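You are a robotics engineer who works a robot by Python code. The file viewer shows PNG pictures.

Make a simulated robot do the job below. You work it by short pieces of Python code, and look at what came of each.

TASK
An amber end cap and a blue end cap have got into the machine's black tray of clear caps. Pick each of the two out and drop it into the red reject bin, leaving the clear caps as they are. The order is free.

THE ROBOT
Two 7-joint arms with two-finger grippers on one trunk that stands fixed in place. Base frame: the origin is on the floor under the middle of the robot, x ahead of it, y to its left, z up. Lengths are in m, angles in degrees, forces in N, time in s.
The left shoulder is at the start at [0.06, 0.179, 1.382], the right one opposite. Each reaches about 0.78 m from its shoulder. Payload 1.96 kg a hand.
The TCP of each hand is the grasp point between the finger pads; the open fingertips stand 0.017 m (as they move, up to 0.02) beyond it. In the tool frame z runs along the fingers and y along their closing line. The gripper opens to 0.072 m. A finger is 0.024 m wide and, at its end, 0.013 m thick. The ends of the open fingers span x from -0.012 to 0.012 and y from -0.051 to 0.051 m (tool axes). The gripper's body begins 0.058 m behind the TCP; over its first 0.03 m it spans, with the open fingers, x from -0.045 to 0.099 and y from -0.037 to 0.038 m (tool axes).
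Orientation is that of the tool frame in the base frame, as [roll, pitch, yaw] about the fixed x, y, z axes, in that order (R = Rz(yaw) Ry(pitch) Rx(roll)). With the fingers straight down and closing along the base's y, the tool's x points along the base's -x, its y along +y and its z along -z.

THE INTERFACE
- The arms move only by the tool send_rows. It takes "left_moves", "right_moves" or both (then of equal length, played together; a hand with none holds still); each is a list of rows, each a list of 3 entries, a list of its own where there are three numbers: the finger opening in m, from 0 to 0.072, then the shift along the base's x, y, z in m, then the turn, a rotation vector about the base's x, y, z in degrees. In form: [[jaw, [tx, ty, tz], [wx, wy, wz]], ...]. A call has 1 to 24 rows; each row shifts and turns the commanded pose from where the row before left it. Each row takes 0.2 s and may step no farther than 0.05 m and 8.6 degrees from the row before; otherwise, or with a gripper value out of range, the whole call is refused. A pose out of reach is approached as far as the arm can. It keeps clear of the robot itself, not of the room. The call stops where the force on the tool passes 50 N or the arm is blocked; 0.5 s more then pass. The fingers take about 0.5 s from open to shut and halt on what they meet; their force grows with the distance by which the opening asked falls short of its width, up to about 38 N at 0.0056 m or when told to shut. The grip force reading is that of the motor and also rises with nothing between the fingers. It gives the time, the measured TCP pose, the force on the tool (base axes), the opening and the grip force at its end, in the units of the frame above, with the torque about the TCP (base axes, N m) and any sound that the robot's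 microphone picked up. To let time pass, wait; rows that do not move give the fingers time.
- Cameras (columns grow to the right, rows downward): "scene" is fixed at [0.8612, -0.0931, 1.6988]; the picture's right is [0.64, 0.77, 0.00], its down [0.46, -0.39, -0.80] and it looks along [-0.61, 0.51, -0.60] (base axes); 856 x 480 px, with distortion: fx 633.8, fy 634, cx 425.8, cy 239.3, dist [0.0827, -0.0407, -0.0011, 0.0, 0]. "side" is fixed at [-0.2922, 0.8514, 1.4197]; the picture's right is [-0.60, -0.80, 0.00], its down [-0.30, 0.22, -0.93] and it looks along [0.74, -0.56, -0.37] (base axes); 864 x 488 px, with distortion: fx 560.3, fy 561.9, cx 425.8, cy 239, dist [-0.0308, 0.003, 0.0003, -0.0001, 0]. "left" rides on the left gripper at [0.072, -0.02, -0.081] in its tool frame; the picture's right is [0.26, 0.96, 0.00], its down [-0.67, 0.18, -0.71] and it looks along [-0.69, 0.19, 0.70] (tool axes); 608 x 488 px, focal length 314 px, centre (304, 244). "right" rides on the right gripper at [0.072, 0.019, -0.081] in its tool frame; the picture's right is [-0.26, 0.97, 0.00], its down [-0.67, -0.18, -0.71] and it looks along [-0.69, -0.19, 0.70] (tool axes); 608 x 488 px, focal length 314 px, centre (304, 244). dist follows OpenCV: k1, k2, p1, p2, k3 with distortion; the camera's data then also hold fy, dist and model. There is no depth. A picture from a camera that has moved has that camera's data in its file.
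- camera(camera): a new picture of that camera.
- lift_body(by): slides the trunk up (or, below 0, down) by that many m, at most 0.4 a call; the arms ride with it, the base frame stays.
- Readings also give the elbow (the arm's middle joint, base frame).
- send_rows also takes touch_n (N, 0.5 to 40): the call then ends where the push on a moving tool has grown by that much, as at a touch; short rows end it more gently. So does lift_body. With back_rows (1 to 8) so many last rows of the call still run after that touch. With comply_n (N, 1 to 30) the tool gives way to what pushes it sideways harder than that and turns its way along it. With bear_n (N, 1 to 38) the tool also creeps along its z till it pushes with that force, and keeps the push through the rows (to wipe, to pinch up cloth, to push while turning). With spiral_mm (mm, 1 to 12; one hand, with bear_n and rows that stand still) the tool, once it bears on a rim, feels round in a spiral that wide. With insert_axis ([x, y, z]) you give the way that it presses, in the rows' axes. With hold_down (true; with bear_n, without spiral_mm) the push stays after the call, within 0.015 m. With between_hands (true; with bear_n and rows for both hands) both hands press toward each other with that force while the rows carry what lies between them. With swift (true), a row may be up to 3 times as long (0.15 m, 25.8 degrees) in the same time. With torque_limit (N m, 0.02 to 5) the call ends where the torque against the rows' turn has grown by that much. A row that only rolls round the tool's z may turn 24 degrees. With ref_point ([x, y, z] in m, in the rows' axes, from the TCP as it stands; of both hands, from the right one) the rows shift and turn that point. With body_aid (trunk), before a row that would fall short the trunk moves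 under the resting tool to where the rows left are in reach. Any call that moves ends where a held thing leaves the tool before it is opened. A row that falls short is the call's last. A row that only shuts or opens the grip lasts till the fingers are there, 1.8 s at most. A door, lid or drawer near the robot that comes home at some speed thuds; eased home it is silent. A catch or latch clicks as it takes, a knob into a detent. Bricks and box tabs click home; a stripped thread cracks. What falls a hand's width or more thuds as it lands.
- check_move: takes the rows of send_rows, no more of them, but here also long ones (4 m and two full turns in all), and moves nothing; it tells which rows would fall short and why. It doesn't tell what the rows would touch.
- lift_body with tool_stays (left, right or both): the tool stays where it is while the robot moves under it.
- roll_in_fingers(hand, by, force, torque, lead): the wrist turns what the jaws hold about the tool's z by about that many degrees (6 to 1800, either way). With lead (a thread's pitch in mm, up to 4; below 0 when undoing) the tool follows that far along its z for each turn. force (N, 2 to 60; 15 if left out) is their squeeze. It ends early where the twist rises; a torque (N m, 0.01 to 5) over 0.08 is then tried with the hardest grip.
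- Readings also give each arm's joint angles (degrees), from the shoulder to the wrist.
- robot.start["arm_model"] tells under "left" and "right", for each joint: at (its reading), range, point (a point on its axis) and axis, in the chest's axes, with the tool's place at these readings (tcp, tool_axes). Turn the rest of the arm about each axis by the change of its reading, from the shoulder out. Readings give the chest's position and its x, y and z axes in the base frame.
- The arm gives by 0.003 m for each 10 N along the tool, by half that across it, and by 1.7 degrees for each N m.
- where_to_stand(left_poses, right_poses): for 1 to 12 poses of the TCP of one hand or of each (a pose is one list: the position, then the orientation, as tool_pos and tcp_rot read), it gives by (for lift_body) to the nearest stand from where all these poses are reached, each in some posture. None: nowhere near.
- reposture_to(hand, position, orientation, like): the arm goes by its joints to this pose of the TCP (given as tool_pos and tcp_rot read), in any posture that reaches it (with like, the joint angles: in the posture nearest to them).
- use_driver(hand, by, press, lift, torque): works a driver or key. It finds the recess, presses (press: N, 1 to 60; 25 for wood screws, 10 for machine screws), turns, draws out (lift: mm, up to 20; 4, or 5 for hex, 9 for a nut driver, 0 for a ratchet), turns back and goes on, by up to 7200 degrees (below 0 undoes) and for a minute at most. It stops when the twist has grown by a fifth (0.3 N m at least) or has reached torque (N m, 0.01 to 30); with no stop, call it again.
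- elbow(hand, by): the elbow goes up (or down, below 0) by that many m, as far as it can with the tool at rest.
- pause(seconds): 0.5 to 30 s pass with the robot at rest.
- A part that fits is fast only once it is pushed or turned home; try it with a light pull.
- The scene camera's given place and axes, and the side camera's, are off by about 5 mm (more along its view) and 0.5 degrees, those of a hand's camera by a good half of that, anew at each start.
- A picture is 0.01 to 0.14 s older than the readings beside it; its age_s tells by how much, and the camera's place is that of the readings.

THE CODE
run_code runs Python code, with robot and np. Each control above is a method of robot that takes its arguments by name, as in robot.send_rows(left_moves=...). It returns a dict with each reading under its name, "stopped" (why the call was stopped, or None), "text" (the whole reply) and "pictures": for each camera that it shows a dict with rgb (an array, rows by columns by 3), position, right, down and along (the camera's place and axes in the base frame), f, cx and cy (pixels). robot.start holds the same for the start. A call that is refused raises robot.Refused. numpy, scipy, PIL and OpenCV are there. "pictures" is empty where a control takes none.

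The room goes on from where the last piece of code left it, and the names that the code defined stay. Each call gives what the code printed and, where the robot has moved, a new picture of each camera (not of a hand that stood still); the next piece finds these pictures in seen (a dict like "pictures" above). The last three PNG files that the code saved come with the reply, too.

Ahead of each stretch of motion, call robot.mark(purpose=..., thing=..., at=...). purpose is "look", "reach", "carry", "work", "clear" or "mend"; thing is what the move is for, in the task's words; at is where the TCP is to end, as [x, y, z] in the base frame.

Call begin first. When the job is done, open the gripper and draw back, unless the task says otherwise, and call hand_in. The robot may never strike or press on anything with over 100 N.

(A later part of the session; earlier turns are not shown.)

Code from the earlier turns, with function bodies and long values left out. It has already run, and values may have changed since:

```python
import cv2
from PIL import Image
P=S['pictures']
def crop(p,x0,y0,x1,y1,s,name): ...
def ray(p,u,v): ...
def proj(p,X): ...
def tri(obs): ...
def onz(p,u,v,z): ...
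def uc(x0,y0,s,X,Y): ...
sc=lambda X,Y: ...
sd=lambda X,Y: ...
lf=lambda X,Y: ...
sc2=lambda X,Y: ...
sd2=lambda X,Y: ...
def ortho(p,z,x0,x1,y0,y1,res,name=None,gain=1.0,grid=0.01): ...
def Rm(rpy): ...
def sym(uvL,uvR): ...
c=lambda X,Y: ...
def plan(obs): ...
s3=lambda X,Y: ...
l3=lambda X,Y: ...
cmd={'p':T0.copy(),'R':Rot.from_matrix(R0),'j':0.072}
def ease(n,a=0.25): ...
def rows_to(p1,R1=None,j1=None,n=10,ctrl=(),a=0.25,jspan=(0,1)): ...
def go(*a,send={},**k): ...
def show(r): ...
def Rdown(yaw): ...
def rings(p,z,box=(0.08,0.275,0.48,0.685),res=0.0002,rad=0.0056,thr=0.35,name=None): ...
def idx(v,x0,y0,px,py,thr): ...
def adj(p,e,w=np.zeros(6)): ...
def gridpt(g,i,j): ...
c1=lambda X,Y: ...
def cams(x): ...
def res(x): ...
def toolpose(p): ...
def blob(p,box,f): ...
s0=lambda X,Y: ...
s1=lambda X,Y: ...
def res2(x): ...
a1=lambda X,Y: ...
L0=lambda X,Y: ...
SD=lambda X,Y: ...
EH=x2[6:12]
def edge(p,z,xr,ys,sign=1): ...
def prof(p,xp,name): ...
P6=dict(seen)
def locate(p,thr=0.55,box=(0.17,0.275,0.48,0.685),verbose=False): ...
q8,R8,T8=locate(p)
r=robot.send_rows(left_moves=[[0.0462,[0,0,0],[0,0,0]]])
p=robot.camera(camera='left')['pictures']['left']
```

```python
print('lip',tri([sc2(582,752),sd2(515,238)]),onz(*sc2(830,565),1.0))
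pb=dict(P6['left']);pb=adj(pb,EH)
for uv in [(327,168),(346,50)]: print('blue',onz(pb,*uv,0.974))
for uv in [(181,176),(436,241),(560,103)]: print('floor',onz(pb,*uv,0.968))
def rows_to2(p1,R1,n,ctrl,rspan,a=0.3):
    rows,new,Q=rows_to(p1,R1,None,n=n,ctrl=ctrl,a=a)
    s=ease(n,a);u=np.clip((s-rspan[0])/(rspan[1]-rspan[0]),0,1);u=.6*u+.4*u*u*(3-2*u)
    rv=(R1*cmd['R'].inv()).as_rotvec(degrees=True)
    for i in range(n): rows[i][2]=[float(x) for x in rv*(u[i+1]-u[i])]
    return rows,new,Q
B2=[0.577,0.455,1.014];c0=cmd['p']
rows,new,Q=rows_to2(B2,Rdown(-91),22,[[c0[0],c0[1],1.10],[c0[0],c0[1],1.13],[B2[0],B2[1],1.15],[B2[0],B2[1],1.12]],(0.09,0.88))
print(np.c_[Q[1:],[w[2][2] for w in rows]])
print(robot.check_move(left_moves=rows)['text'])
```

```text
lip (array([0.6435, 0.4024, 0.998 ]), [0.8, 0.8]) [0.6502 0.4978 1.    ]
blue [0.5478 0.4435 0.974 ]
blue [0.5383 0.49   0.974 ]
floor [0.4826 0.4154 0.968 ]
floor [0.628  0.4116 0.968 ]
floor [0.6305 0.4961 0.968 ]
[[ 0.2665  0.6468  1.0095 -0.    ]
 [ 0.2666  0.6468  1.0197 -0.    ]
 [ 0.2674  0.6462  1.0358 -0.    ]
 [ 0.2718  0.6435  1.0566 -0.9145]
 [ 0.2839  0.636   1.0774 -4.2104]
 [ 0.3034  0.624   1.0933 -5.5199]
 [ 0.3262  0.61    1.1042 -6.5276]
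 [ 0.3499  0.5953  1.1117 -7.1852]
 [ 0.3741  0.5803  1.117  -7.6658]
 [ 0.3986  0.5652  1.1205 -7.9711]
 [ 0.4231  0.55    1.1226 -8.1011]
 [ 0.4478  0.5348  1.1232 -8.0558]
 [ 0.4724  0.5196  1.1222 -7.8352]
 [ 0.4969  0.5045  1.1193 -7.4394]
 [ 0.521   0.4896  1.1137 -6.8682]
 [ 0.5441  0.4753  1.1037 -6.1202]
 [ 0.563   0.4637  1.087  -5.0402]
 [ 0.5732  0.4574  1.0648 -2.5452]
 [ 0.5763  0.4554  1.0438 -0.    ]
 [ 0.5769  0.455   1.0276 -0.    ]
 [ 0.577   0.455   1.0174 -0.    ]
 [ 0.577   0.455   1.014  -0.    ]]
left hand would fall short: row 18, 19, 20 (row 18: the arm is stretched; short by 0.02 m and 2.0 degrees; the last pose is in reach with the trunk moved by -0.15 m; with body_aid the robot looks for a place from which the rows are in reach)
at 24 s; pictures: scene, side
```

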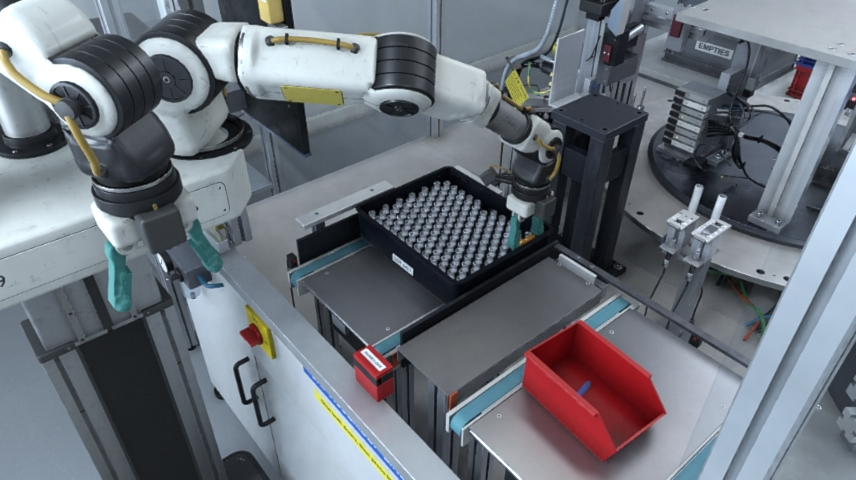

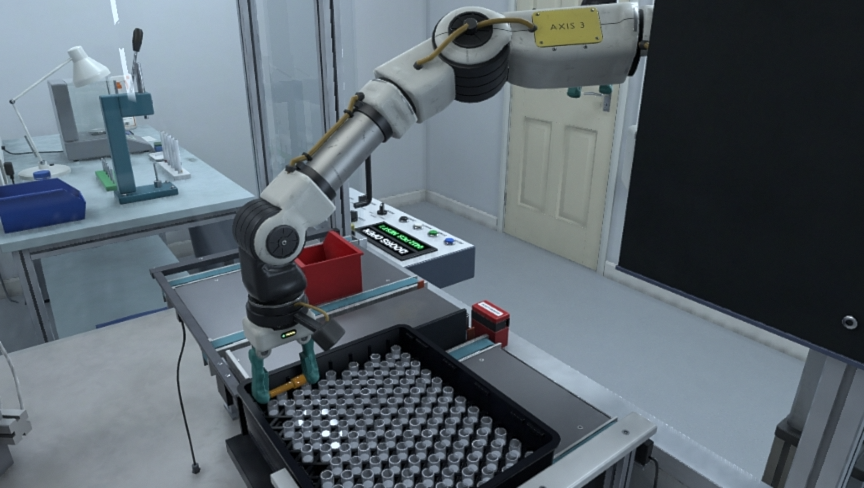

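```python
ortho(pb,1.038,0.46,0.66,0.38,0.53,0.0002,'a.png')
B2=[0.548,0.434,1.016]
rows,new,Q=rows_to2(B2,Rdown(-92),22,[[c0[0],c0[1],1.10],[c0[0],c0[1],1.13],[B2[0],B2[1],1.16],[B2[0],B2[1],1.13]],(0.085,0.875))
print(np.c_[Q[1:],[w[2][2] for w in rows]])
print(robot.check_move(left_moves=rows)['text'])
```

```text
[[ 0.2665  0.6468  1.0095 -0.    ]
 [ 0.2666  0.6467  1.0195 -0.    ]
 [ 0.2673  0.6462  1.0356 -0.    ]
 [ 0.2711  0.6433  1.0562 -1.3042]
 [ 0.2818  0.6352  1.0773 -4.3379]
 [ 0.2993  0.622   1.094  -5.6563]
 [ 0.3201  0.6063  1.1059 -6.6626]
 [ 0.342   0.5897  1.1143 -7.3122]
 [ 0.3643  0.5728  1.1204 -7.7827]
 [ 0.3869  0.5557  1.1247 -8.076 ]
 [ 0.4097  0.5385  1.1275 -8.1922]
 [ 0.4326  0.5213  1.1287 -8.1312]
 [ 0.4554  0.504   1.1282 -7.8929]
 [ 0.4782  0.4868  1.1254 -7.4775]
 [ 0.5006  0.4698  1.1195 -6.8849]
 [ 0.5216  0.454   1.1083 -6.1135]
 [ 0.5376  0.4418  1.0896 -5.0097]
 [ 0.5453  0.436   1.0665 -2.1662]
 [ 0.5475  0.4343  1.0455 -0.    ]
 [ 0.548   0.434   1.0294 -0.    ]
 [ 0.548   0.434   1.0194 -0.    ]
 [ 0.548   0.434   1.016  -0.    ]]
every row is in reach
at 24 s; pictures: scene, side, a.png
```

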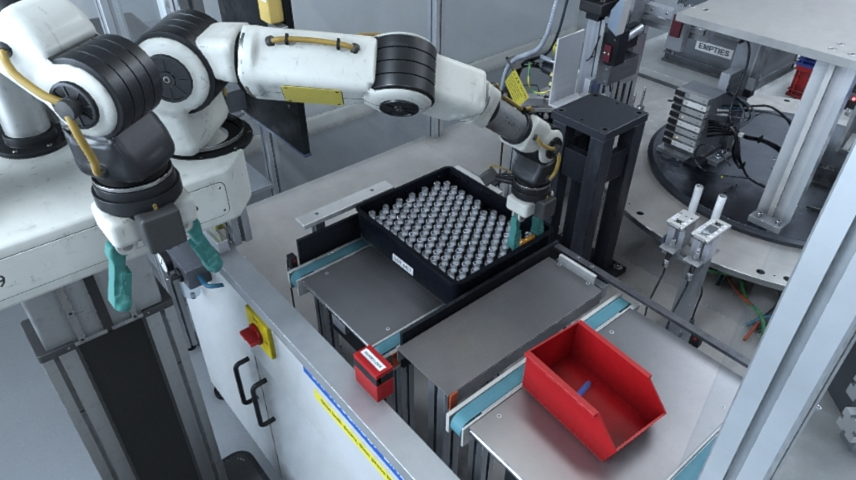

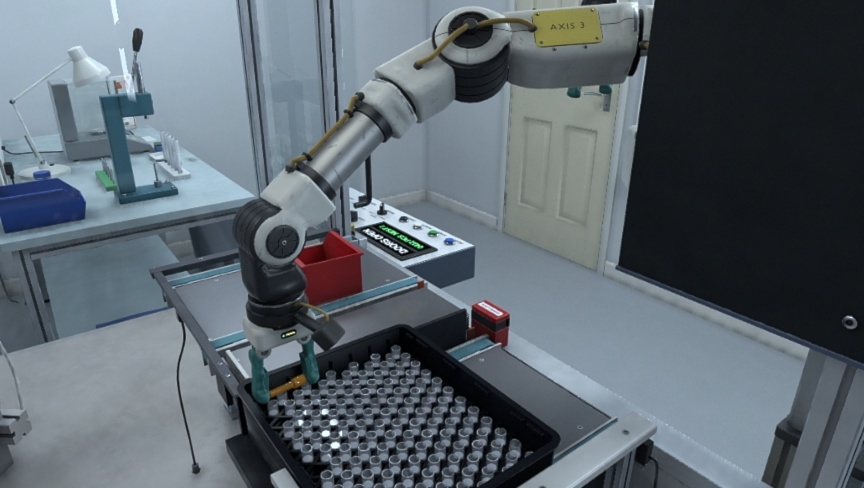

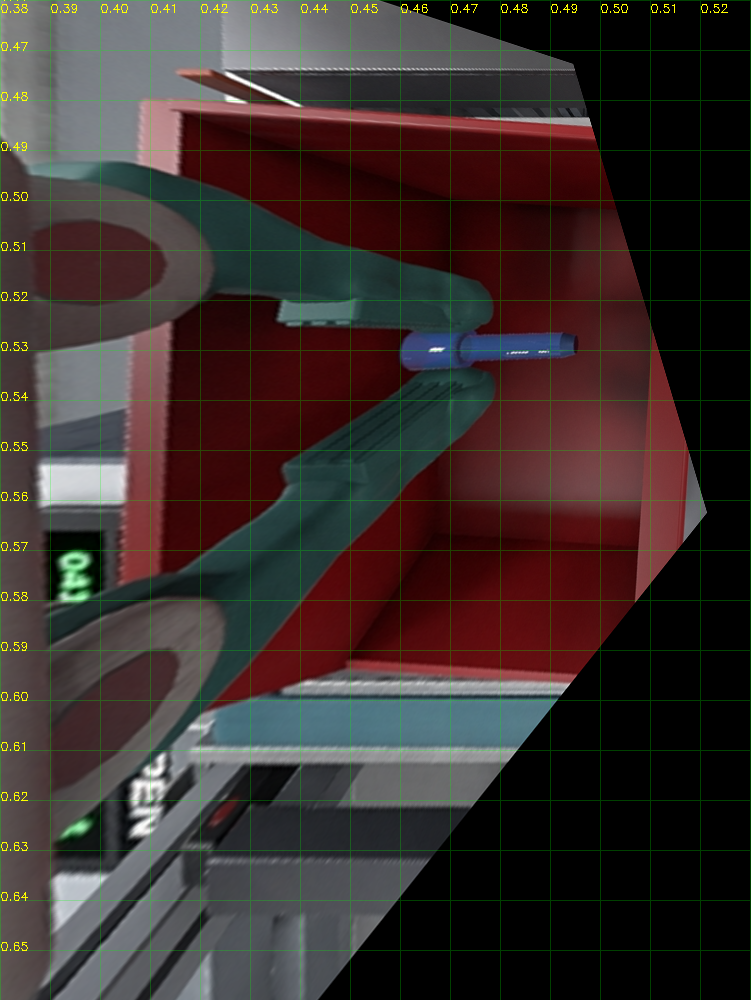

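```python
B2=[0.546,0.437,1.016]
rows,new,Q=rows_to2(B2,Rdown(-92),22,[[c0[0],c0[1],1.10],[c0[0],c0[1],1.13],[B2[0],B2[1],1.16],[B2[0],B2[1],1.13]],(0.085,0.875))
robot.mark(purpose='carry',thing='amber end cap',at=B2)
r=robot.send_rows(left_moves=rows);cmd.update(new);show(r)
```

```text
{'stopped': None, 'clock': 29.1, 'left_tool_pos': [0.5455, 0.4372, 1.0166], 'left_tcp_rot': [-180.0, 0.2, 88.1], 'left_force': [0.4, -1.2, -0.4], 'left_wrist_torque': [0.01, 0.01, -0.01], 'left_width': 0.049, 'left_finger_force': 14.5, 'left_joint angles': [16.5, 91.2, -33.6, 37.3, -139.4, -58.6, 48.3], 'left_elbow': [0.314, 0.2738, 1.3469], "left joints allow a turn about the tool's z of": [220.0, -120.0], 'chest position': [0.0022, 0.0018, 1.3796]}
[]
at 29 s; pictures: scene, left, side
```

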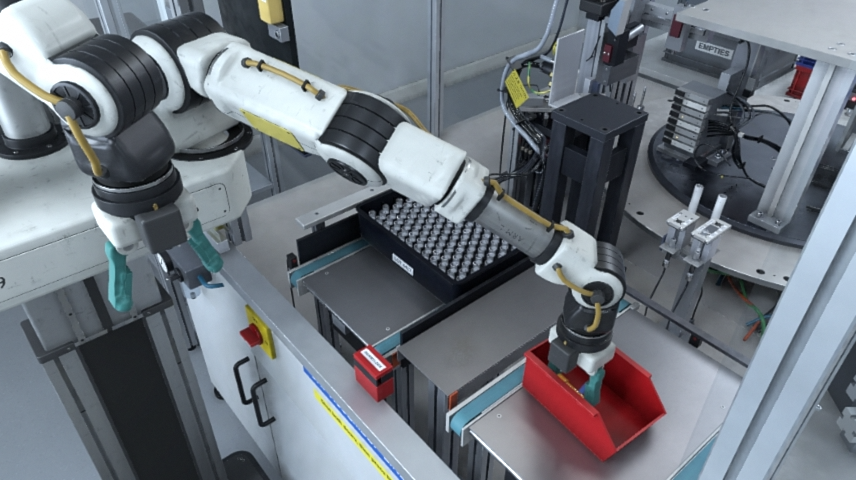

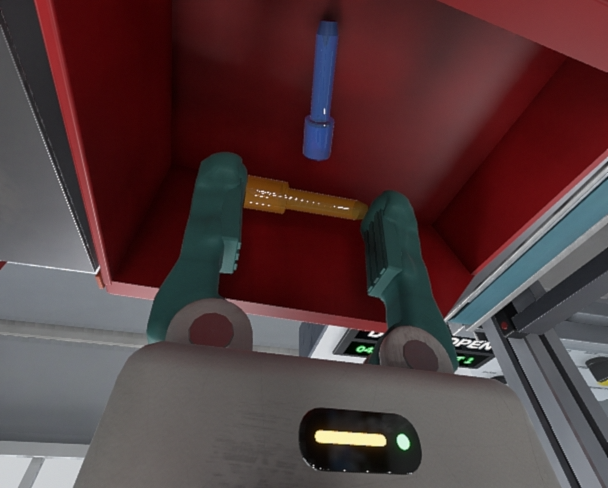

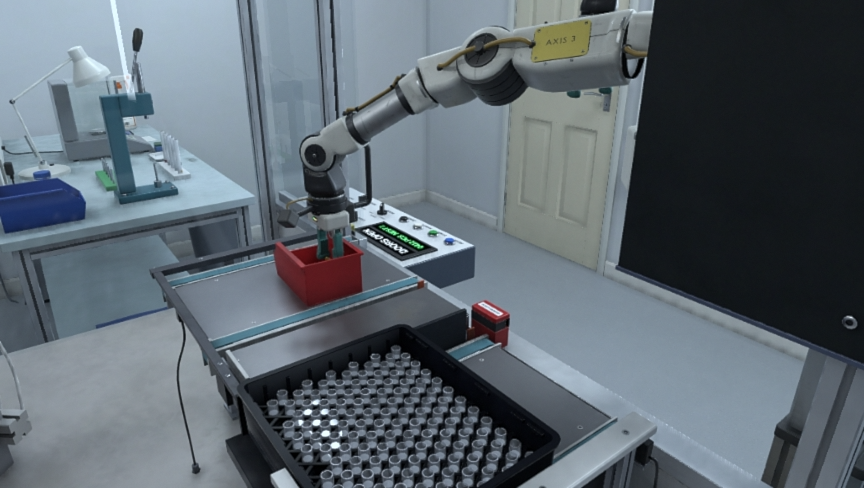

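```python
END=[0.46,0.46,1.26]
robot.mark(purpose='clear',thing='amber end cap',at=END)
r=robot.send_rows(left_moves=[[0.062,[0,0,0],[0,0,0]]]);cmd['j']=0.062;show(r)
Image.fromarray(robot.camera(camera='left')['pictures']['left']['rgb']).save('a.png')
r=go(END,None,0.072,n=10,ctrl=[[B2[0],B2[1],1.12],[B2[0],B2[1],1.19]],a=0.35,jspan=(0.2,0.6))
```

```text
{'stopped': None, 'clock': 29.8, 'left_tool_pos': [0.5455, 0.4373, 1.0149], 'left_tcp_rot': [-179.9, 0.2, 88.1], 'left_force': [0.4, 0.0, -0.2], 'left_mean force': [0.09, 0.2, 0.05], 'left_wrist_torque': [-0.02, 0.03, 0.0], 'left_width': 0.0624, 'left_finger_force': 0.0, 'left_joint angles': [16.6, 91.2, -33.7, 37.2, -139.4, -58.7, 48.3], 'left_elbow': [0.3121, 0.2723, 1.3459], "left joints allow a turn about the tool's z of": [220.0, -120.0], 'chest position': [0.0023, 0.0016, 1.3796]}
[]
{'stopped': None, 'clock': 32.6, 'left_tool_pos': [0.4599, 0.4599, 1.2614], 'left_tcp_rot': [-180.0, 0.1, 88.1], 'left_force': [-0.2, -0.3, -0.3], 'left_wrist_torque': [0.0, 0.02, 0.01], 'left_width': 0.0692, 'left_finger_force': 0.2, 'left_joint angles': [5.9, 46.8, -44.7, 80.6, -146.0, -66.4, 33.0], 'left_elbow': [0.2717, 0.2263, 1.5464], "left joints allow a turn about the tool's z of": [210.0, -150.0], 'chest position': [0.0019, 0.0015, 1.38]}
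[]
at 33 s; pictures: scene, left, side, a.png
```

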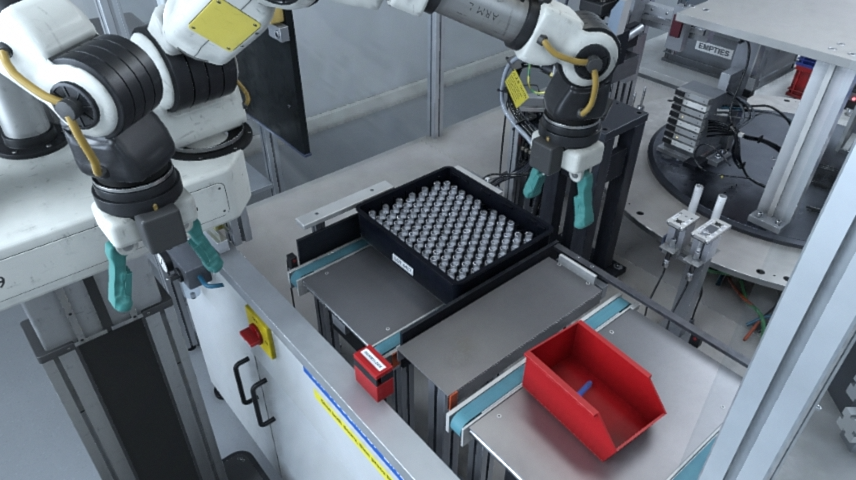

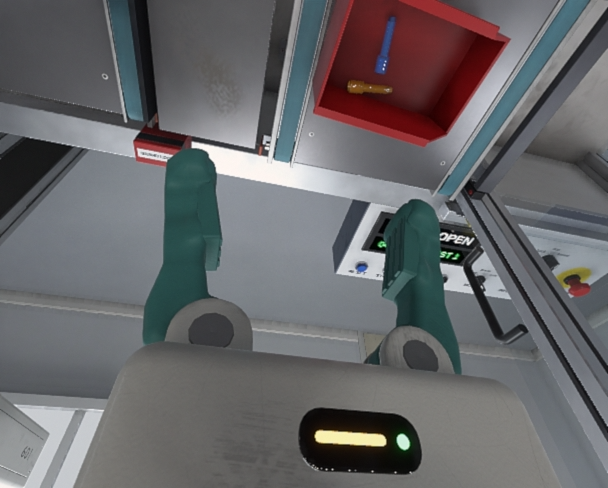

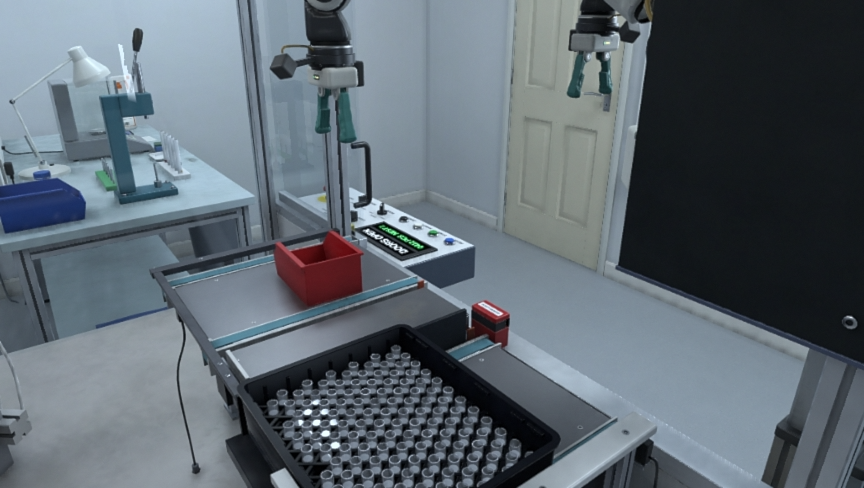

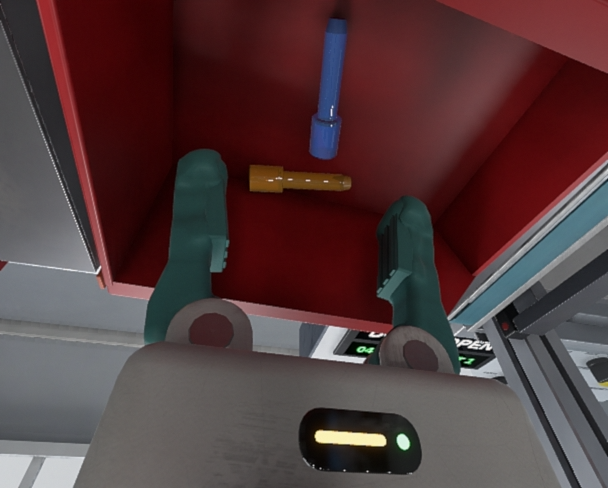

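```python
for k,b,s,n in (('side',(230,315,570,488),3,'a.png'),('scene',(345,155,570,310),4,'b.png')):
    ims=[cv2.resize(q[k]['rgb'][b[1]:b[3],b[0]:b[2]],None,fx=s,fy=s,interpolation=cv2.INTER_CUBIC) for q in (P,seen)]
    Image.fromarray(np.vstack(ims)).save(n)
```

```text
at 33 s; pictures: a.png, b.png
```

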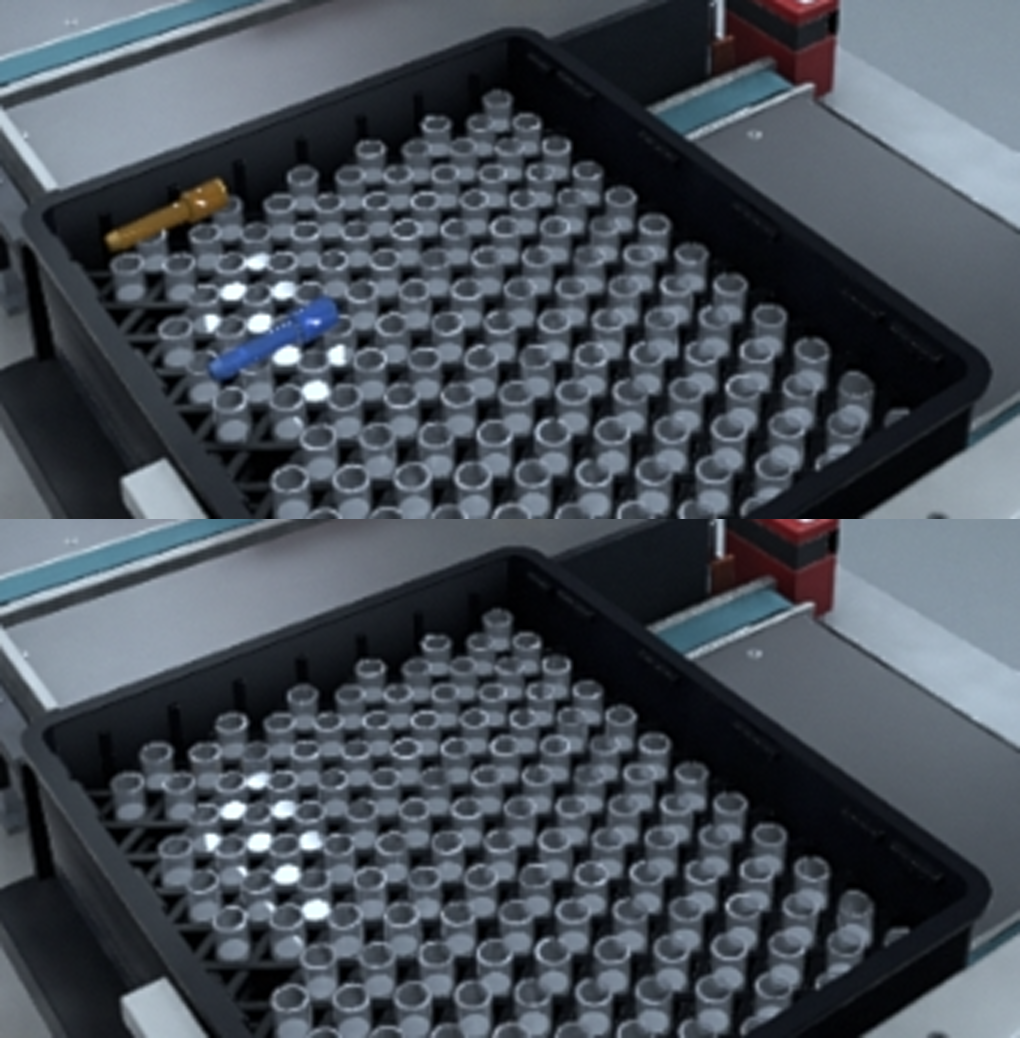

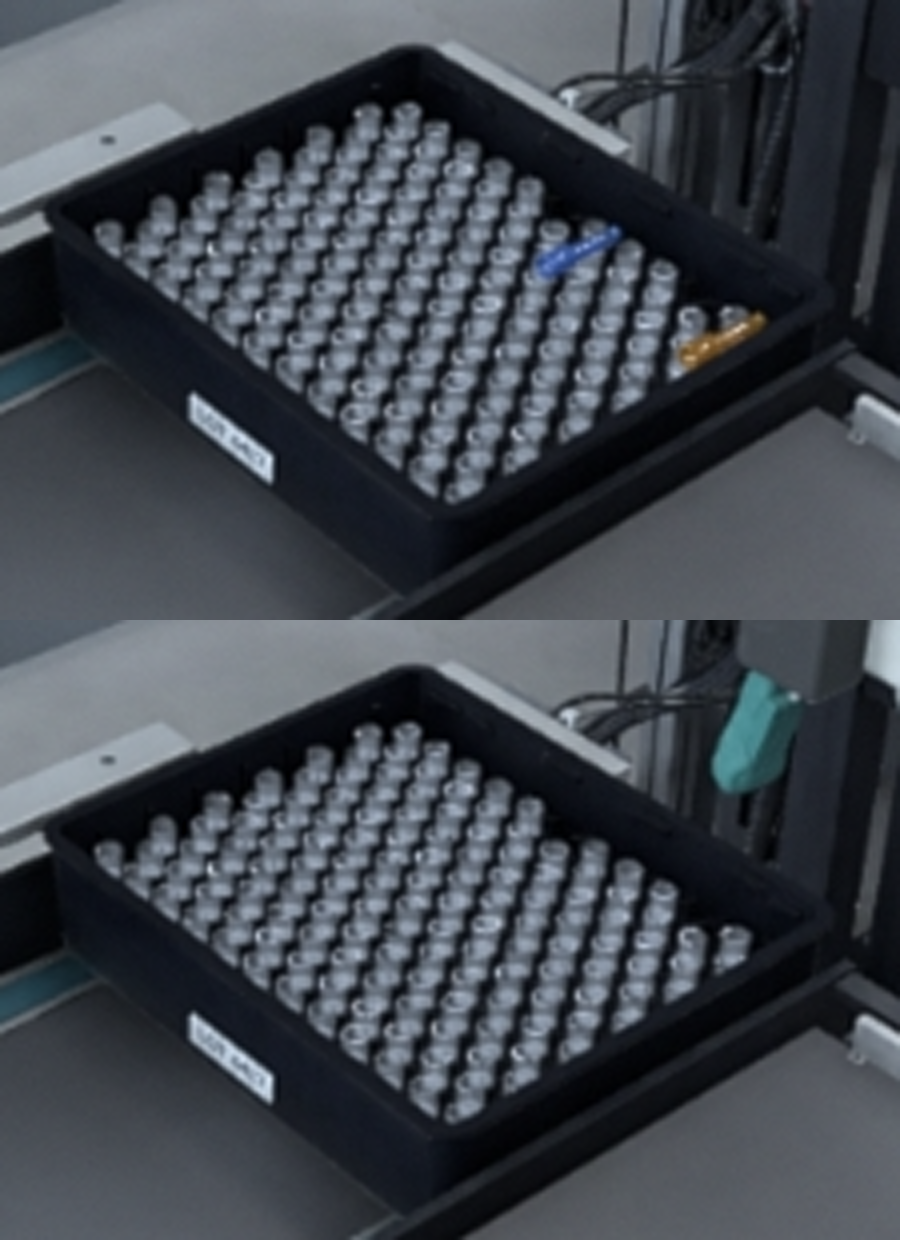

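Request:
hand_in()

```text
Handed in.
```

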